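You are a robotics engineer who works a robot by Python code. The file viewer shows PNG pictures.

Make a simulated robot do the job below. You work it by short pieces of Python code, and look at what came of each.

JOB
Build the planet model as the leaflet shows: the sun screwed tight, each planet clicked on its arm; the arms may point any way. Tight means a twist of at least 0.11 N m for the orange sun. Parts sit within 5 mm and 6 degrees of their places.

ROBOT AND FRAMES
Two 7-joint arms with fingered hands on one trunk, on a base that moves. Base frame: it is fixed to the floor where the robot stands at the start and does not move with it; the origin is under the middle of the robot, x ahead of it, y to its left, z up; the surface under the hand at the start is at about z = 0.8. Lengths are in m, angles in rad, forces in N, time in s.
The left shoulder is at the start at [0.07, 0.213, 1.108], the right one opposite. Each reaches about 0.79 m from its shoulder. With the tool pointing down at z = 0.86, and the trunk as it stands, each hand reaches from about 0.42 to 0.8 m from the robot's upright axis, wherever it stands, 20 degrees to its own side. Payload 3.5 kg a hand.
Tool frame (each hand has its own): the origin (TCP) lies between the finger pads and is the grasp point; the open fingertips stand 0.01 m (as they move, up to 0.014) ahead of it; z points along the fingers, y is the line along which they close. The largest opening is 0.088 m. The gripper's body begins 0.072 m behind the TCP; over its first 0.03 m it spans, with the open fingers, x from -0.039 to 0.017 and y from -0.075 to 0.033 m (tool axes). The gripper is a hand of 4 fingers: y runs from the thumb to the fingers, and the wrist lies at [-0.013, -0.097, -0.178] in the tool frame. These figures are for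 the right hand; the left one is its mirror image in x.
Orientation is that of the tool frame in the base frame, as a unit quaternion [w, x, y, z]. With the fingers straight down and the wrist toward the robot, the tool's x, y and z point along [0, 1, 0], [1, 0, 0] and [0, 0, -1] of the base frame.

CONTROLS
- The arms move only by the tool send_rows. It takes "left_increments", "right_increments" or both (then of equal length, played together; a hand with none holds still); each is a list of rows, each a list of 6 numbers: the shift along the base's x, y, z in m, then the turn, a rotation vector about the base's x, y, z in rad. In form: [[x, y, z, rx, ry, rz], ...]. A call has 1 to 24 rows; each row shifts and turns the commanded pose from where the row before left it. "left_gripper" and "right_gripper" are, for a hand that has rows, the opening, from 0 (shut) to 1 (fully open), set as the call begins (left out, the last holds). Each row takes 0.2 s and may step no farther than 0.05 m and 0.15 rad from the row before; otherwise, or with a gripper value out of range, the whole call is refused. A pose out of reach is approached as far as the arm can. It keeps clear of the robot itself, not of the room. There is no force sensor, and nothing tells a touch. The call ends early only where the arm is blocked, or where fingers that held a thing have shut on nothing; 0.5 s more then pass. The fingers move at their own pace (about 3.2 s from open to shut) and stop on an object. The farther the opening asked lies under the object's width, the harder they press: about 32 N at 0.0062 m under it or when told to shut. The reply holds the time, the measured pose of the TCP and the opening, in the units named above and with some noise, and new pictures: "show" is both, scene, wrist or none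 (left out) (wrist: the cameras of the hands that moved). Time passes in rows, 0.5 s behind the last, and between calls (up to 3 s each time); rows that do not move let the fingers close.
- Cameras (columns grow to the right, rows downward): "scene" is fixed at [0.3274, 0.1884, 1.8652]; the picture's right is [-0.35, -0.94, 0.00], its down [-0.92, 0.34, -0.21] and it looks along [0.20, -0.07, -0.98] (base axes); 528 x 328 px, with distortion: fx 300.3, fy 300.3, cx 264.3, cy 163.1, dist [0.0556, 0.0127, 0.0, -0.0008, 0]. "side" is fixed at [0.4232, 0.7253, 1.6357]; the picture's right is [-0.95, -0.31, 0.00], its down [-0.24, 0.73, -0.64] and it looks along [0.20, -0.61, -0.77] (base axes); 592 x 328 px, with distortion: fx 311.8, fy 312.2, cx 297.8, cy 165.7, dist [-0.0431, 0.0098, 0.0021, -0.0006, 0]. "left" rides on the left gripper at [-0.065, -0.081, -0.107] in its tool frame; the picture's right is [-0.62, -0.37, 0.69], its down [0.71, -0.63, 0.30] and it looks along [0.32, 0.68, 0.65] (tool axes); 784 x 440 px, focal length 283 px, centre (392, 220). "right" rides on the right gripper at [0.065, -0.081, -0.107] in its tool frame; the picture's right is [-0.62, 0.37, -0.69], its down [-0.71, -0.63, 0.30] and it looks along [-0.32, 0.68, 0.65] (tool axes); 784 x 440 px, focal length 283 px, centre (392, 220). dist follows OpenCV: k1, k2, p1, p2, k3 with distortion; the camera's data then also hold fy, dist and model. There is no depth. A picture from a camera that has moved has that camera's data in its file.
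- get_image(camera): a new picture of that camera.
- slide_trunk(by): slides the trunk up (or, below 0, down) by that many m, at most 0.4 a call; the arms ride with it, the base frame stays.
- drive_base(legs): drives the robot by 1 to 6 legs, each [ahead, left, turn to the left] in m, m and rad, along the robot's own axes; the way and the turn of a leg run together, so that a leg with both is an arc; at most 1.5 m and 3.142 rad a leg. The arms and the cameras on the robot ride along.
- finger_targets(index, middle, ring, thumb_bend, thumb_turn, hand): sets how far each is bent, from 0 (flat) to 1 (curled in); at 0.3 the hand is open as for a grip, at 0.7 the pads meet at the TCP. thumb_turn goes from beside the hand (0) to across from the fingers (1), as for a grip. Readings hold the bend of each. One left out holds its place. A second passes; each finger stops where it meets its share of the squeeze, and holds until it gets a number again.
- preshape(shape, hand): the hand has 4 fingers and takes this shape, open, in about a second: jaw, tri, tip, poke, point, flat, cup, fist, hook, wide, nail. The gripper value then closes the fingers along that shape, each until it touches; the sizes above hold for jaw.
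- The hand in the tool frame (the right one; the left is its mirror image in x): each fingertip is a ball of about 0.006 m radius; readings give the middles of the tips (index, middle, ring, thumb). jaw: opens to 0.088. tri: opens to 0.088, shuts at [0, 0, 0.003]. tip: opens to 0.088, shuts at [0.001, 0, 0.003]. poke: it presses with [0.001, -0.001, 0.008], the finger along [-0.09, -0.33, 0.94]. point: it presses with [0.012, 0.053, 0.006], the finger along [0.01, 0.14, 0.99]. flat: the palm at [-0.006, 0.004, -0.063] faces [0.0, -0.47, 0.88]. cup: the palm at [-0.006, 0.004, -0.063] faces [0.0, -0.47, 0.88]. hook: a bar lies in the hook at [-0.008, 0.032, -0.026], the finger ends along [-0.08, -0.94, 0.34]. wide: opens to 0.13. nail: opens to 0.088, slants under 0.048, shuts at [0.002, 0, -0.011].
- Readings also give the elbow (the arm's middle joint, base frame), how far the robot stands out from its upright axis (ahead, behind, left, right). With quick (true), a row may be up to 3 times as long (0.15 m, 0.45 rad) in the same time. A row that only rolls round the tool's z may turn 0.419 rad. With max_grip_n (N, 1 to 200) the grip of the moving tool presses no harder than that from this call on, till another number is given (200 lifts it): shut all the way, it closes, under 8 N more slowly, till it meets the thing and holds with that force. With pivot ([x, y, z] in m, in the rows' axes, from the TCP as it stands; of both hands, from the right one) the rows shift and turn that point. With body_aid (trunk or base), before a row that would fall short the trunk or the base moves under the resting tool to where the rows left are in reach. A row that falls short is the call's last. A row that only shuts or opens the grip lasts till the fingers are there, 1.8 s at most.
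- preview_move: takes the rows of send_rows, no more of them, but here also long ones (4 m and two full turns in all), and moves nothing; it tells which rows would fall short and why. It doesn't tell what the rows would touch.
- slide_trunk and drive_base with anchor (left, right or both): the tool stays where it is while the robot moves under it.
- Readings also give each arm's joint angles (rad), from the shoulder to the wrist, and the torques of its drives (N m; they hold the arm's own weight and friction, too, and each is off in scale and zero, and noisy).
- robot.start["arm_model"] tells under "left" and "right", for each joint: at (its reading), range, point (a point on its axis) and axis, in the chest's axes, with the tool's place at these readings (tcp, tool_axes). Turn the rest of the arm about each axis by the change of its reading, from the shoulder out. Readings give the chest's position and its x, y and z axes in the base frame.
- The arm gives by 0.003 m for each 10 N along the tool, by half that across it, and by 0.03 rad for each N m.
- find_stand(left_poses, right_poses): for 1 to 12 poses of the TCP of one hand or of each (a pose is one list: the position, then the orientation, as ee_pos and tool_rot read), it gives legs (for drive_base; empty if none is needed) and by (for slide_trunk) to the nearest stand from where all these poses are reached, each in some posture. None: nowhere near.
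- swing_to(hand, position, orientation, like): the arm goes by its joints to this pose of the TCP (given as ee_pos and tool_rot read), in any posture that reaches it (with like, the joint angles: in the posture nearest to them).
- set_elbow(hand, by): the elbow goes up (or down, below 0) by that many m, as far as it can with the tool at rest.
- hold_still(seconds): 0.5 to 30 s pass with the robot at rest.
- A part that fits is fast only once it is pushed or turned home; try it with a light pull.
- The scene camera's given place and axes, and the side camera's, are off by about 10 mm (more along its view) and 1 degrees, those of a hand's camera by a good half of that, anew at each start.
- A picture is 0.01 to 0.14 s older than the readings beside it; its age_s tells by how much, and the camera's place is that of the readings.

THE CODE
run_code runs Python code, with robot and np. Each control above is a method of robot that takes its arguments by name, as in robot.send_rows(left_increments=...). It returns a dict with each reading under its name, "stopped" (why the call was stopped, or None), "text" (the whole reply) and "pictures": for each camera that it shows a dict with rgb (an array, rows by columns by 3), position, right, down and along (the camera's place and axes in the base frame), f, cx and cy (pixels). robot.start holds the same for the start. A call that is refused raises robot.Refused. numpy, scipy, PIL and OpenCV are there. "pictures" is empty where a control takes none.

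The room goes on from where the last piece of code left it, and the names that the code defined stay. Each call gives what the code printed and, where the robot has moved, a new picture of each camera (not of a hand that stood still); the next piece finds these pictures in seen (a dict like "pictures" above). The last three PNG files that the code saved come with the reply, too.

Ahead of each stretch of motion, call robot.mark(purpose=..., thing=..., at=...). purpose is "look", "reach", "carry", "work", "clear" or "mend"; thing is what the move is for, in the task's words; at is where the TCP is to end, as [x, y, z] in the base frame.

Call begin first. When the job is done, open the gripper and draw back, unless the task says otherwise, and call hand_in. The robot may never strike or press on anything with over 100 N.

Request:
begin()

```text
The code runs in /workdir/runs/start0.
t: 0.0
left_ee_pos: [0.4955, 0.2653, 1.0982]
left_tool_rot: [0.0, 0.707, 0.707, 0.0]
left_opening: 0.0873
left_shape: jaw
left_bend: [0.3, 0.3, 0.3, 0.3, 0.97]
left_fingertips: [[-0.0051, 0.0486, 0.0025], [0.009, 0.0506, 0.0021], [0.0229, 0.0502, 0.0006], [0.0, -0.0499, 0.0008]]
left_joint angles: [2.965, -0.148, -0.424, 1.965, -0.44, -0.389, -0.021]
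left_joint torques: [7.55, -0.13, -1.8, -5.78, 0.1, 0.47, -0.08]
left_elbow: [0.1485, 0.1818, 1.3914]
right_ee_pos: [0.5136, -0.1478, 1.1417]
right_tool_rot: [-0.001, 0.707, 0.707, -0.001]
right_opening: 0.0875
right_shape: jaw
right_bend: [0.3, 0.3, 0.3, 0.3, 0.97]
right_fingertips: [[0.0047, 0.0495, 0.002], [-0.0086, 0.0502, 0.0025], [-0.0228, 0.0502, 0.0005], [0.0006, -0.0498, 0.0004]]
right_joint angles: [2.822, 0.351, 0.728, 1.758, 0.878, -0.449, -0.248]
right_joint torques: [9.62, -0.59, 2.76, -5.28, -0.26, 0.43, 0.08]
right_elbow: [0.1788, -0.2956, 1.3666]
trunk travel left (down, up): [-0.671, 0.169]
robot x, y, heading: [0.0032, 0.0002, 0.0]
stands out: [0.577, 0.265, 0.319, 0.368]
chest position: [0.0022, -0.0001, 1.108]
chest axes: [[1.0, 0.0, -0.0025], [0.0, 1.0, 0.0], [0.0025, 0.0, 1.0]]
at 0 s; pictures: scene, right, left, side
```

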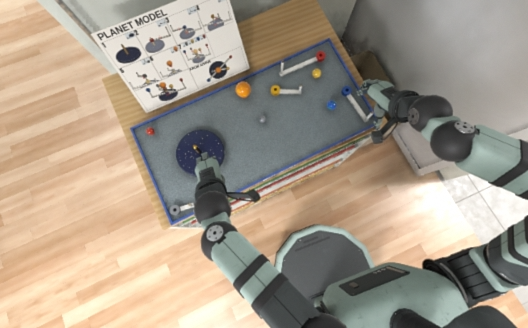

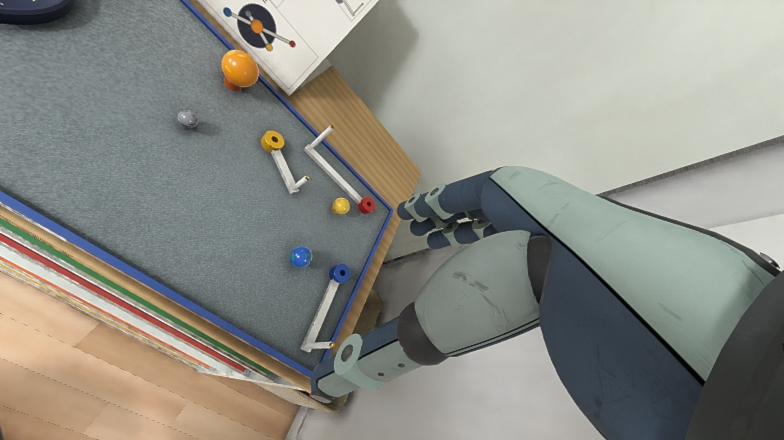

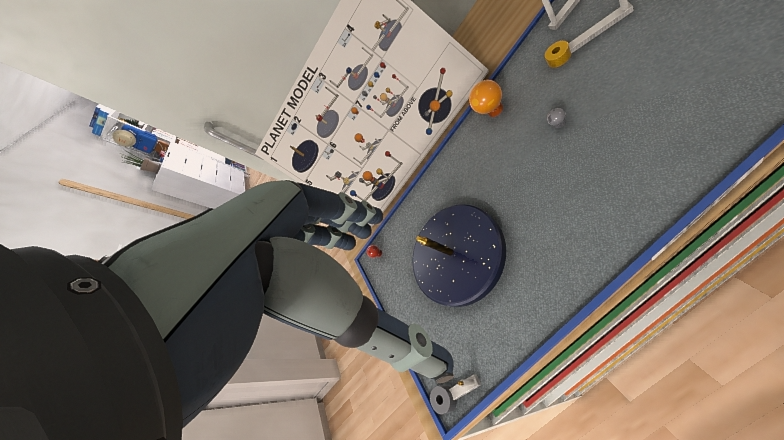

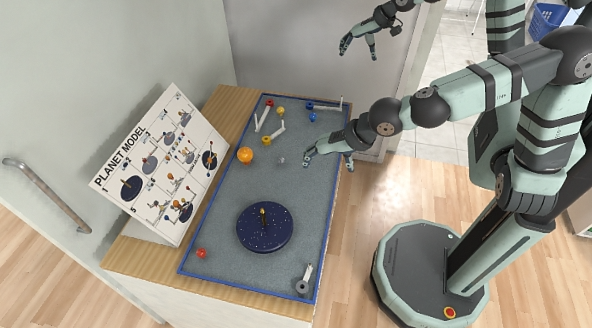

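```python
from PIL import Image
import cv2, os
print(os.getcwd())
S=robot.start
print(S.keys())
for k,v in S['pictures'].items():
    print(k,{a:(b if a!='rgb' else b.shape) for a,b in v.items()})
print(S['arm_model'])
def crop(p,box,sc,name):
    im=Image.fromarray(p['rgb']).crop(box)
    im=im.resize((im.width*sc,im.height*sc),Image.LANCZOS); im.save(name)
P=S['pictures']
crop(P['scene'],(80,0,260,120),7,'a.png')
crop(P['left'],(240,0,500,220),5,'b.png')
crop(P['side'],(80,70,240,260),6,'c.png')
```

```text
/workdir/runs/start0
dict_keys(['stopped', 'text', 't', 'left_ee_pos', 'left_tool_rot', 'left_opening', 'left_shape', 'left_bend', 'left_fingertips', 'left_joint angles', 'left_joint torques', 'left_elbow', 'right_ee_pos', 'right_tool_rot', 'right_opening', 'right_shape', 'right_bend', 'right_fingertips', 'right_joint angles', 'right_joint torques', 'right_elbow', 'trunk travel left (down, up)', 'robot x, y, heading', 'stands out', 'chest position', 'chest axes', 'pictures', 'arm_model'])
scene {'position': array([0.3274, 0.1884, 1.8652]), 'right': array([-0.3518, -0.9361,  0.    ]), 'down': array([-0.9154,  0.344 , -0.2092]), 'along': array([ 0.1958, -0.0736, -0.9779]), 'f': 300.3, 'cx': 264.3, 'cy': 163.1, 'fy': 300.3, 'dist': array([ 0.0556,  0.0127,  0.    , -0.0008,  0.    ]), 'model': 'radial', 'age_s': 0.07, 'rgb': (328, 528, 3)}
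right {'position': array([ 0.4321, -0.0803,  1.2508]), 'right': array([ 0.368 , -0.6197,  0.6932]), 'down': array([-0.6298, -0.7146, -0.3044]), 'along': array([ 0.6841, -0.3245, -0.6533]), 'f': 282.8, 'cx': 392.0, 'cy': 220.0, 'age_s': 0.031, 'rgb': (440, 784, 3)}
left {'position': array([0.4141, 0.1999, 1.2058]), 'right': array([-0.3688, -0.6198, -0.6927]), 'down': array([-0.6296,  0.7148, -0.3044]), 'along': array([ 0.6837,  0.3239, -0.6539]), 'f': 282.8, 'cx': 392.0, 'cy': 220.0, 'age_s': 0.023, 'rgb': (440, 784, 3)}
side {'position': array([0.4232, 0.7253, 1.6357]), 'right': array([-0.95  , -0.3123,  0.    ]), 'down': array([-0.2397,  0.7293, -0.6408]), 'along': array([ 0.2001, -0.6088, -0.7677]), 'f': 311.8, 'cx': 297.8, 'cy': 165.7, 'fy': 312.2, 'dist': array([-0.0431,  0.0098,  0.0021, -0.0006,  0.    ]), 'model': 'radial', 'age_s': 0.056, 'rgb': (328, 592, 3)}
{'left': {'at': [2.96514, -0.14835, -0.42394, 1.96559, -0.43912, -0.38868, -0.02147], 'range': [[-1.15192, 2.96706], [-0.40143, 2.56563], [-2.56563, 2.56563], [0.03491, 2.51327], [-1.46608, 1.46608], [-2.00713, 2.00713], [-3.00197, 3.00197]], 'point': [[0.0672, 0.1454, 0.0003], [0.0672, 0.2129, 0.0003], [0.0824, 0.1998, 0.0866], [0.144, 0.1811, 0.2849], [0.3298, 0.2775, 0.2068], [0.3922, 0.278, 0.1701], [0.4254, 0.278, 0.1263]], 'axis': [[0.0, -1.0, 0.0], [-0.9849, 0.0, 0.1731], [-0.1712, 0.1478, -0.9741], [-0.3819, 0.9014, 0.2039], [0.5073, 0.02, 0.8616], [0.0172, -0.9998, 0.0131], [-0.6051, 0.0001, 0.7961]], 'slides': [False, False, False, False, False, False, False], 'tcp': [0.4898, 0.2654, -0.0073], 'tool_axes': [[-0.0001, 1.0, -0.0002], [1.0, 0.0001, 0.0042], [0.0042, -0.0002, -1.0]]}, 'right': {'at': [2.82255, 0.35046, 0.72798, 1.75842, 0.8779, -0.44907, -0.24731], 'range': [[-1.15192, 2.96706], [-0.40143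, 2.56563], [-2.56563, 2.56563], [0.03491, 2.51327], [-1.46608, 1.46608], [-2.00713, 2.00713], [-3.00197, 3.00197]], 'point': [[0.0672, -0.1454, 0.0003], [0.0672, -0.2129, 0.0003], [0.0931, -0.2433, 0.0794], [0.1761, -0.2961, 0.2633], [0.3464, -0.1522, 0.2483], [0.4101, -0.1599, 0.2149], [0.4433, -0.1599, 0.1711]], 'axis': [[0.0, -1.0, 0.0], [0.9503, 0.0, -0.3113], [0.2924, -0.3433, 0.8926], [-0.5526, 0.7011, 0.4507], [-0.4328, 0.2207, -0.874], [-0.195, -0.9695, -0.1482], [0.605, 0.0001, -0.7963]], 'slides': [False, False, False, False, False, False, False], 'tcp': [0.5076, -0.1473, 0.0374], 'tool_axes': [[0.0001, 1.0, 0.0002], [1.0, -0.0001, 0.0039], [0.0039, 0.0002, -1.0]]}}
at 0 s; pictures: a.png, b.png, c.png
```

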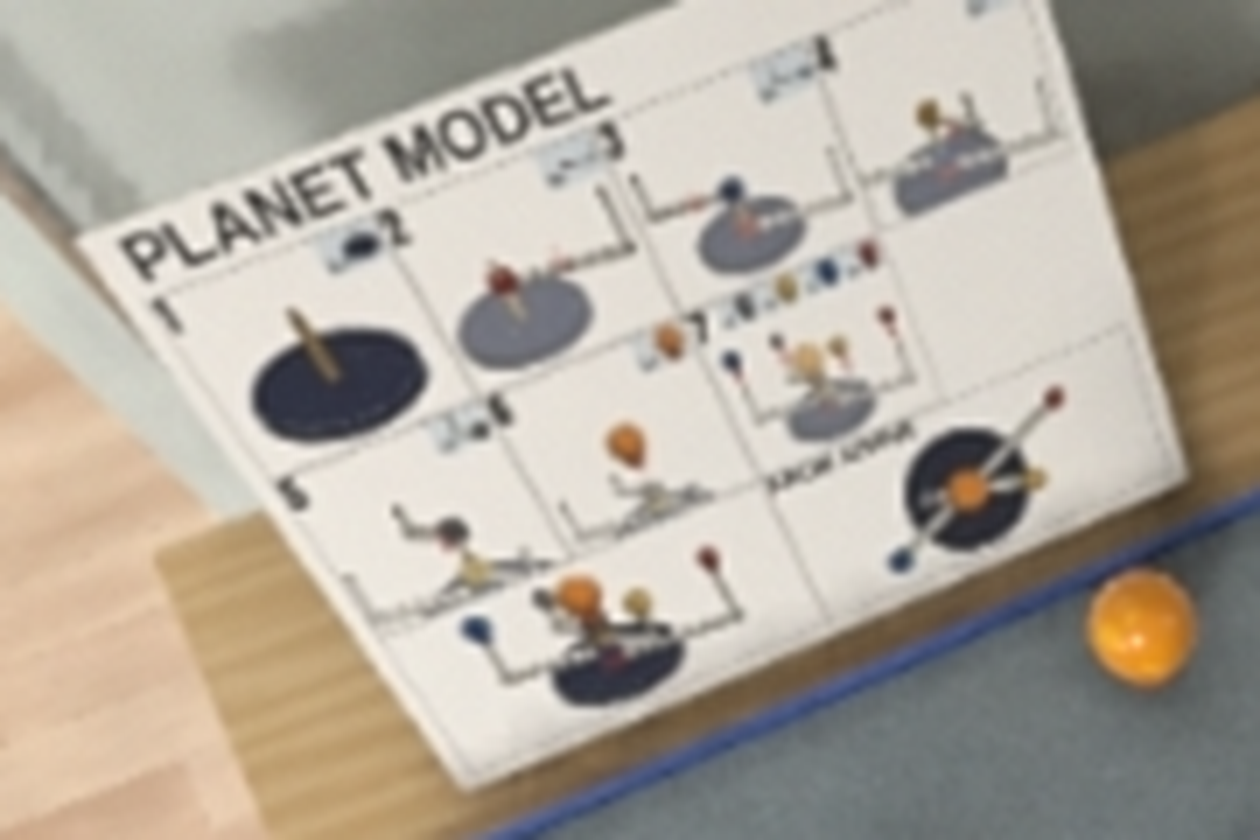

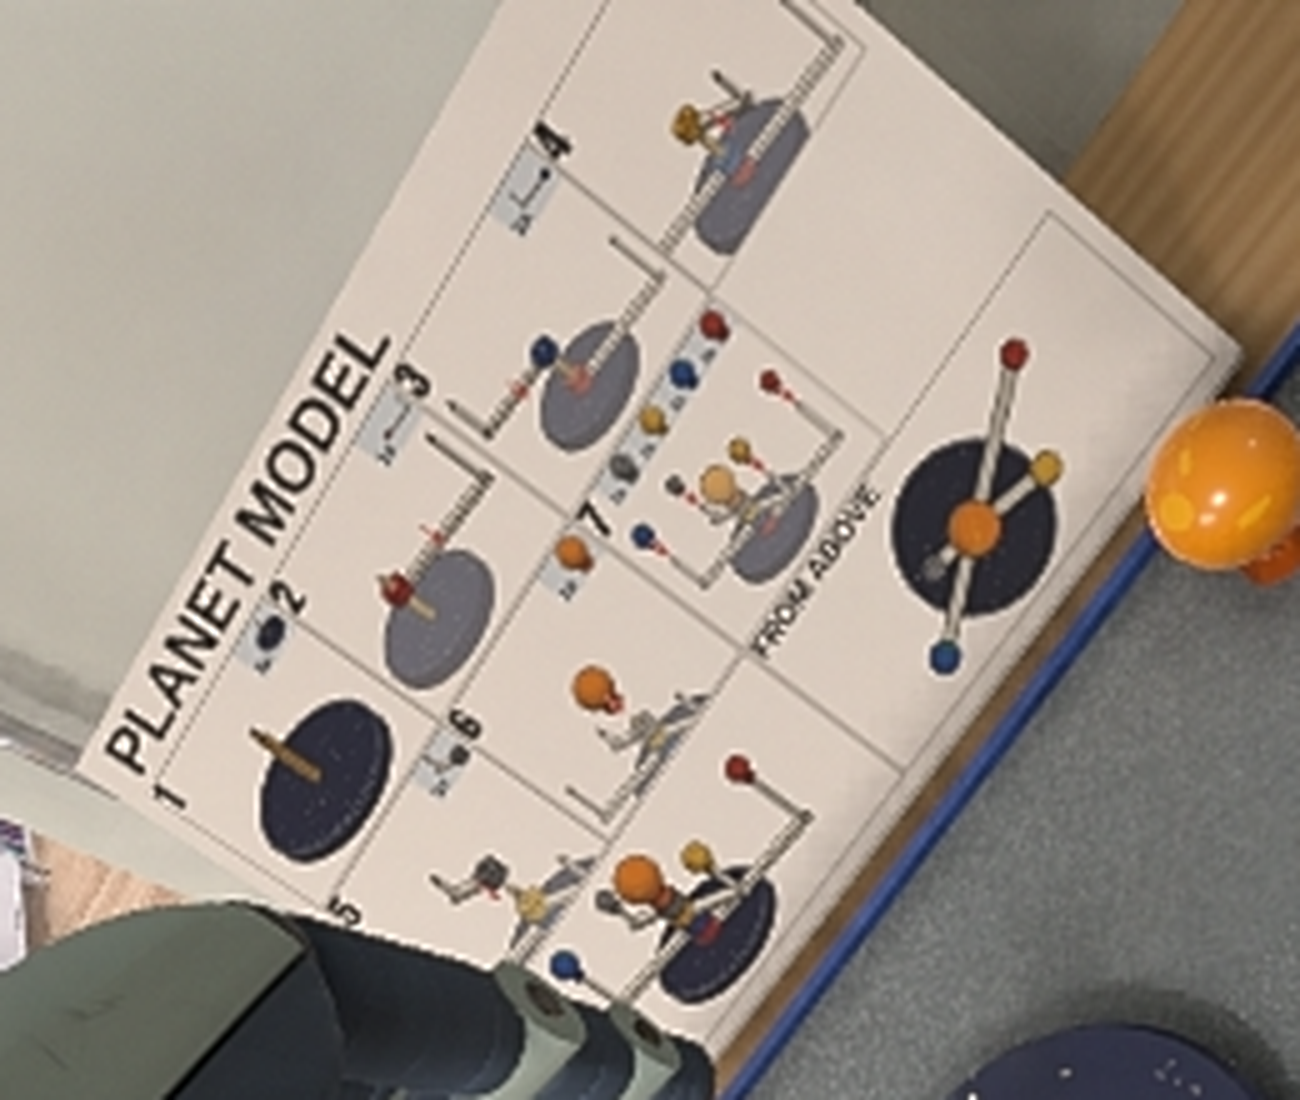

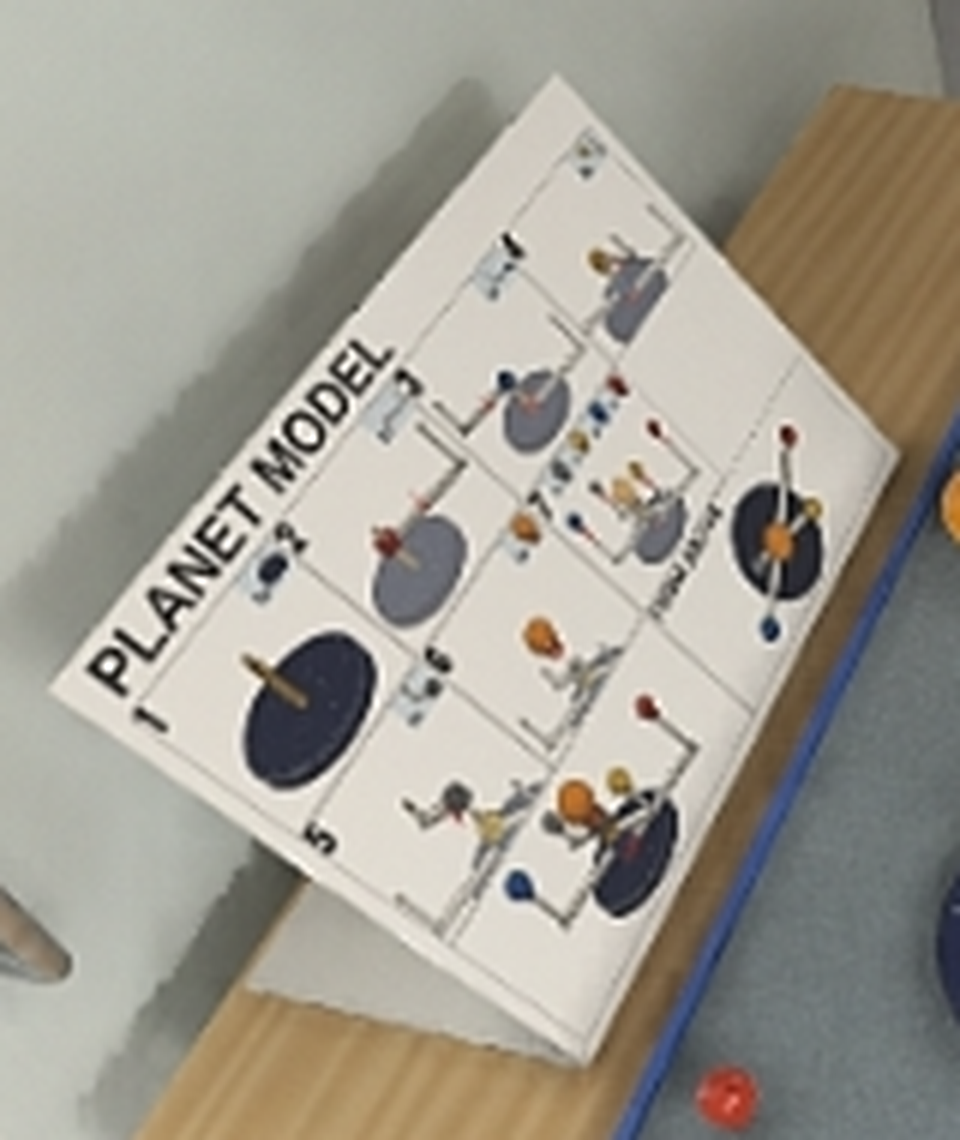

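```python
def getp(cam,n=1):
    ims=[]
    for i in range(n):
        r=robot.get_image(camera=cam)
        p=r['pictures'][cam]; ims.append(p['rgb'].astype(float))
    p=dict(p); p['rgb']=np.clip(np.mean(ims,0)+.5,0,255).astype(np.uint8)
    return p
P0={c:getp(c,4) for c in ['scene','side','left','right']}
r=robot.get_image(camera='left'); print(r['text'], r.keys())
from PIL import ImageDraw
def crop(p,box,sc,name,grid=10,pts=None):
    im=Image.fromarray(p['rgb']).crop(box)
    im=im.resize((im.width*sc,im.height*sc),Image.BICUBIC)
    d=ImageDraw.Draw(im)
    if grid:
        for x in range((box[0]//grid+1)*grid,box[2],grid):
            X=(x-box[0]+.5)*sc; d.line([(X,0),(X,8)],fill=(255,255,0)); d.text((X+2,8),str(x),fill=(255,255,0))
        for y in range((box[1]//grid+1)*grid,box[3],grid):
            Y=(y-box[1]+.5)*sc; d.line([(0,Y),(8,Y)],fill=(255,255,0)); d.text((10,Y-5),str(y),fill=(255,255,0))
    if pts is not None:
        for q in pts:
            X=(q[0]-box[0]+.5)*sc;Y=(q[1]-box[1]+.5)*sc
            d.ellipse([X-1.5,Y-1.5,X+1.5,Y+1.5],fill=(0,255,0))
    im.save(name)
crop(P0['right'],(160,30,400,230),6,'a.png')
crop(P0['right'],(270,180,400,370),7,'b.png')
crop(P0['left'],(350,190,520,430),5,'c.png')
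for c in P0: print(c,P0[c]['position'],P0[c]['along'])
```

```text
taken dict_keys(['stopped', 'text', 'taken', 'pictures'])
scene [0.3274 0.1884 1.8652] [ 0.1958 -0.0736 -0.9779]
side [0.4232 0.7253 1.6357] [ 0.2001 -0.6088 -0.7677]
left [0.4141 0.1999 1.2058] [ 0.6837  0.3239 -0.6539]
right [ 0.4321 -0.0803  1.2508] [ 0.6841 -0.3245 -0.6533]
at 0 s; pictures: a.png, b.png, c.png
```

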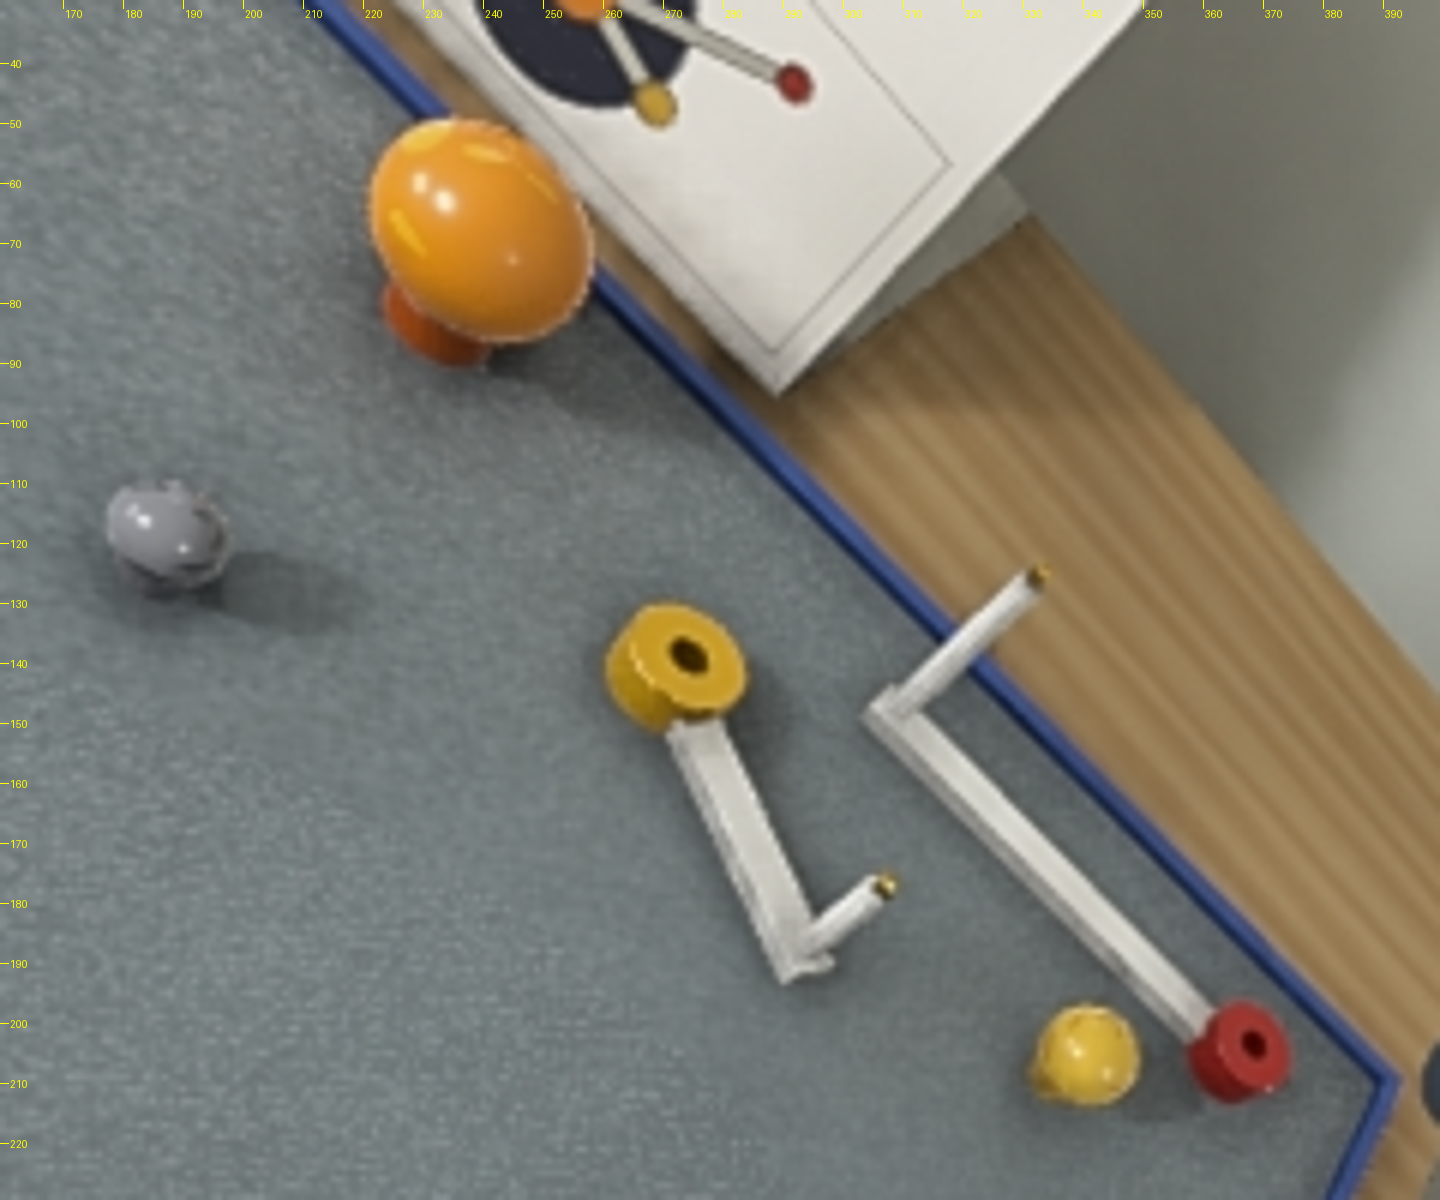

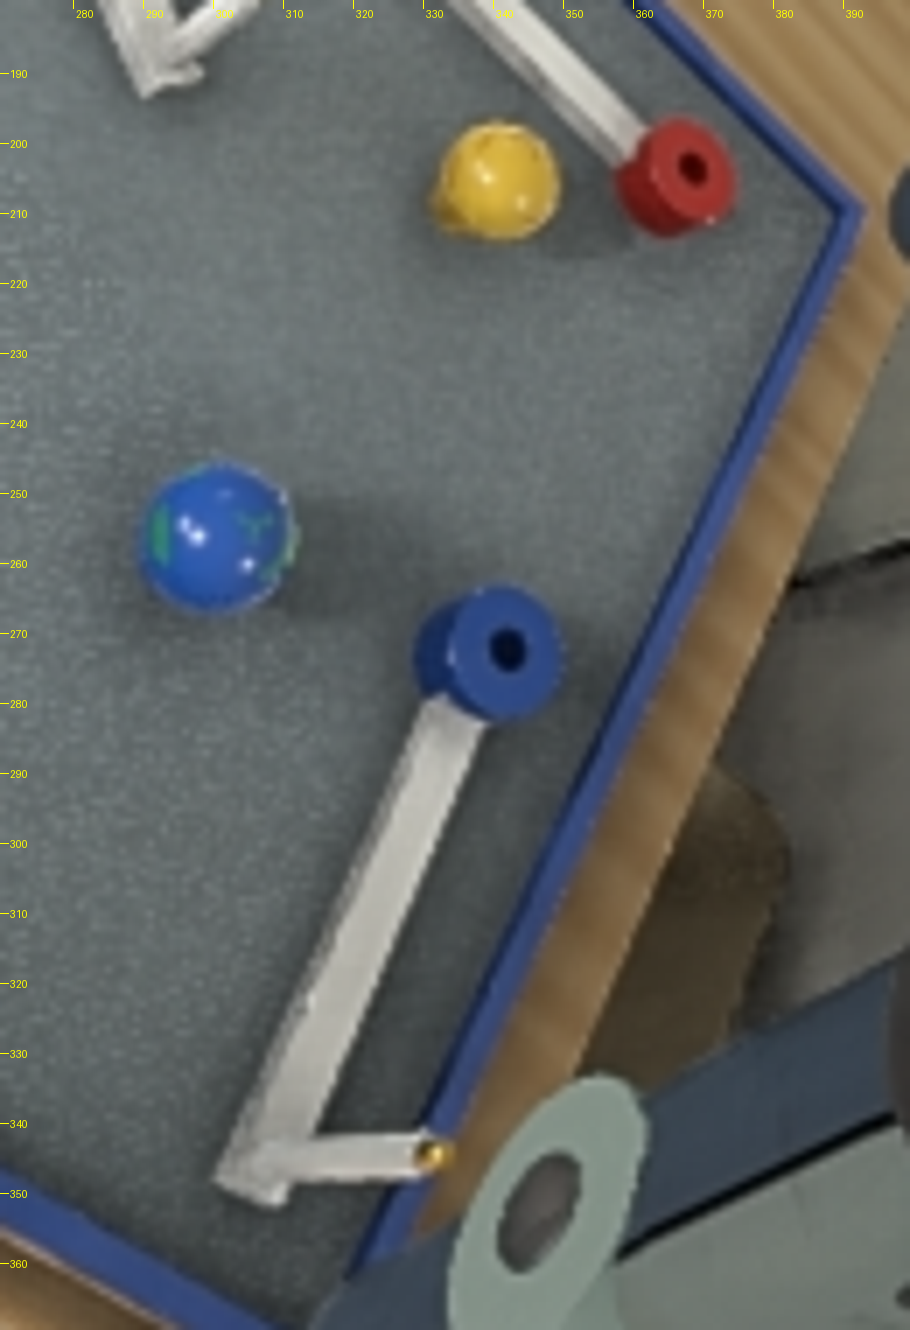

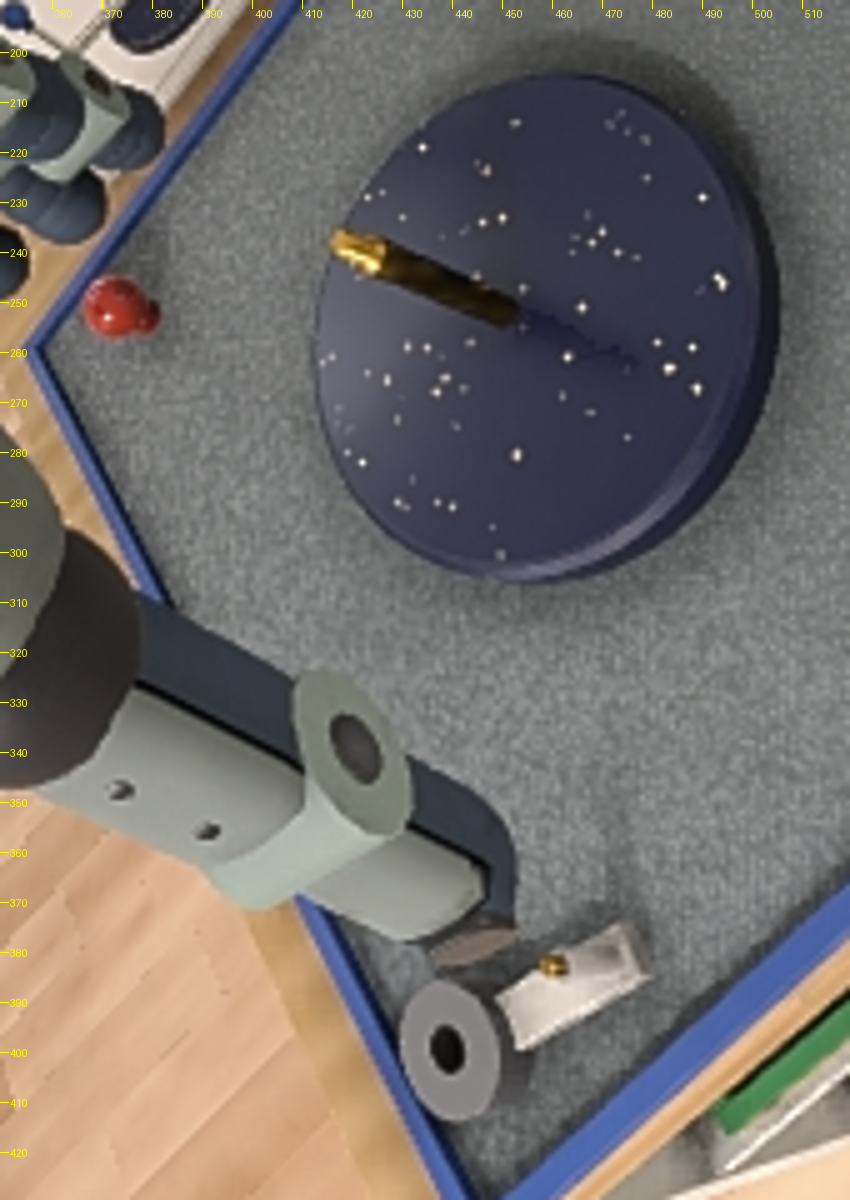

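```python
crop(P0['scene'],(220,30,390,150),8,'a.png')
crop(P0['side'],(220,85,365,180),9,'b.png')
crop(P0['left'],(455,0,650,140),7,'c.png')
```

```text
at 0 s; pictures: a.png, b.png, c.png
```

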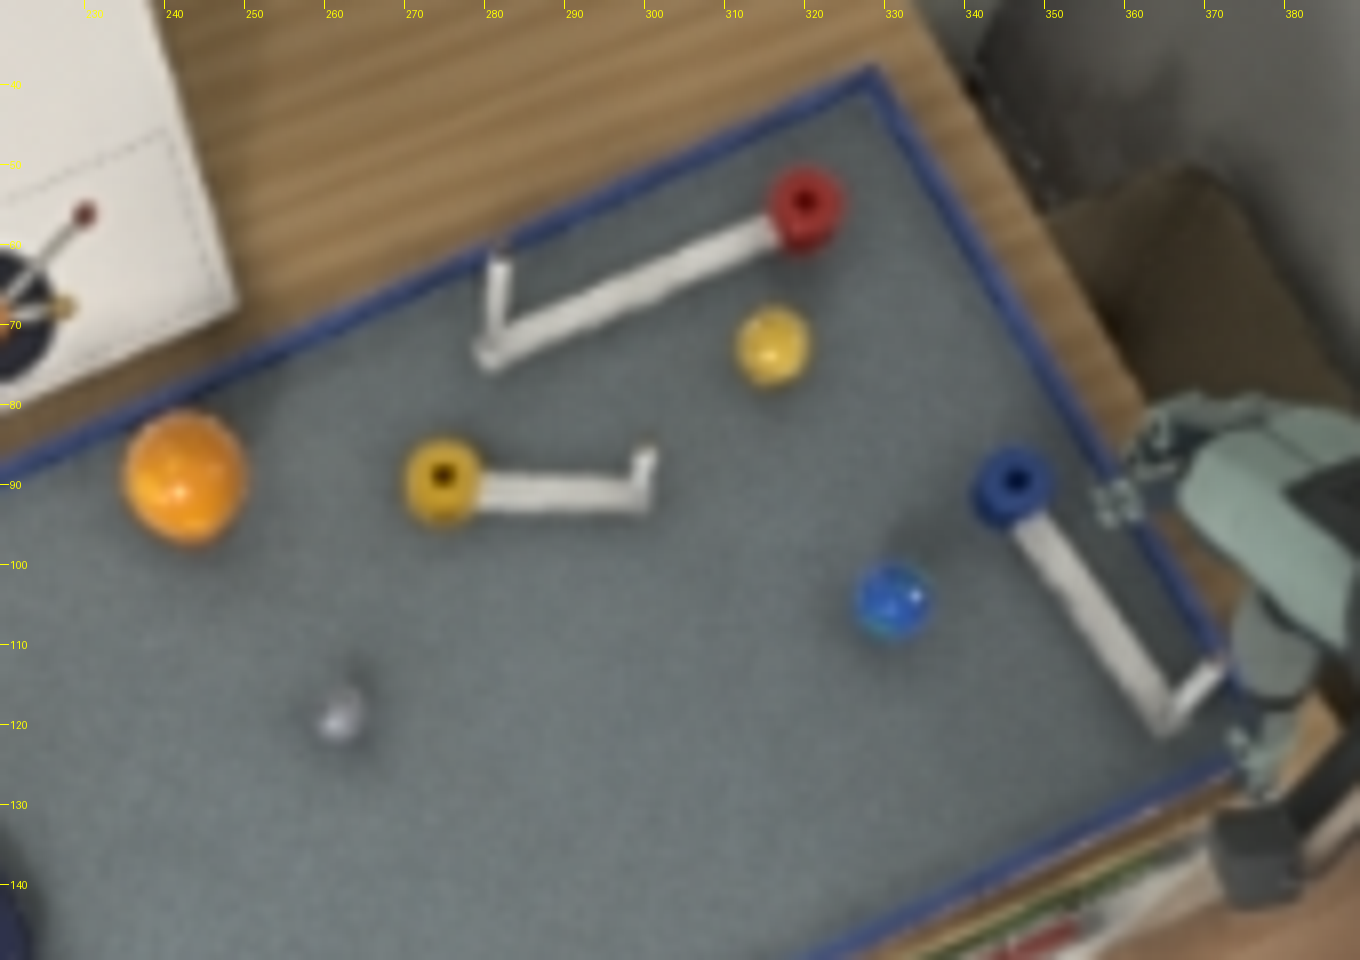

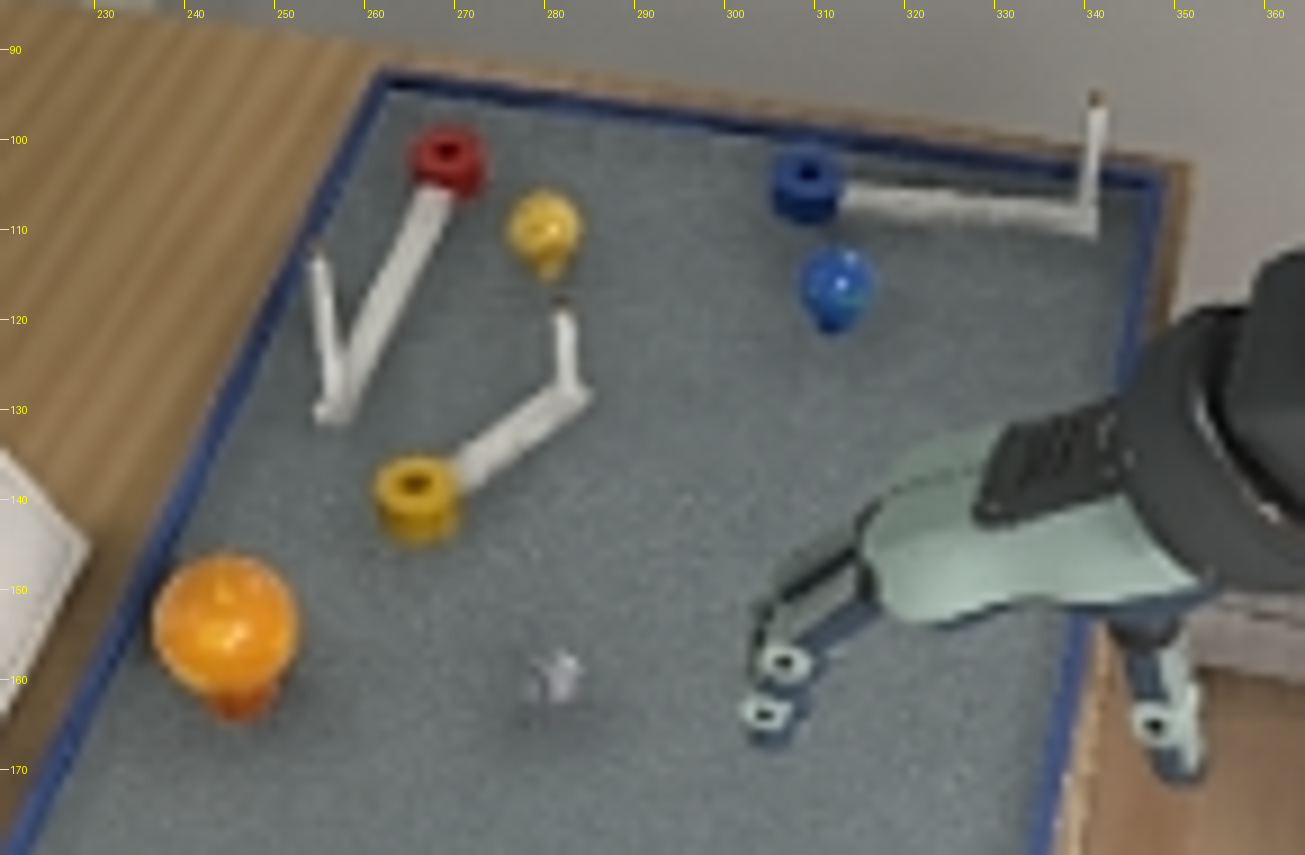

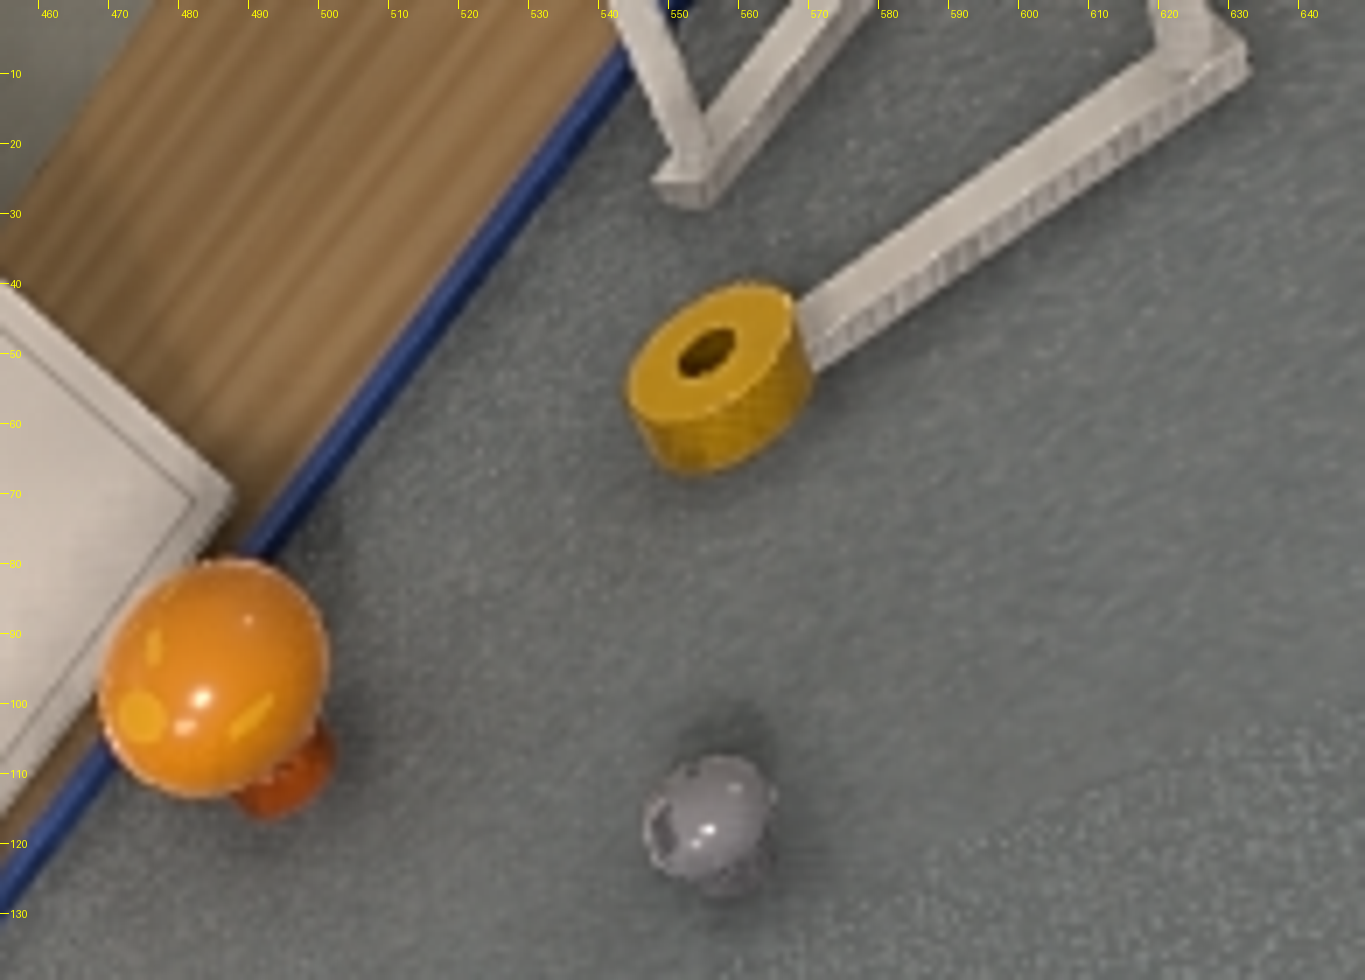

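```python
crop(P0['scene'],(120,110,250,235),9,'a.png')
crop(P0['side'],(170,190,335,315),8,'b.png')
crop(P0['right'],(0,0,420,420),3,'c.png',grid=20)
```

```text
at 0 s; pictures: a.png, b.png, c.png
```

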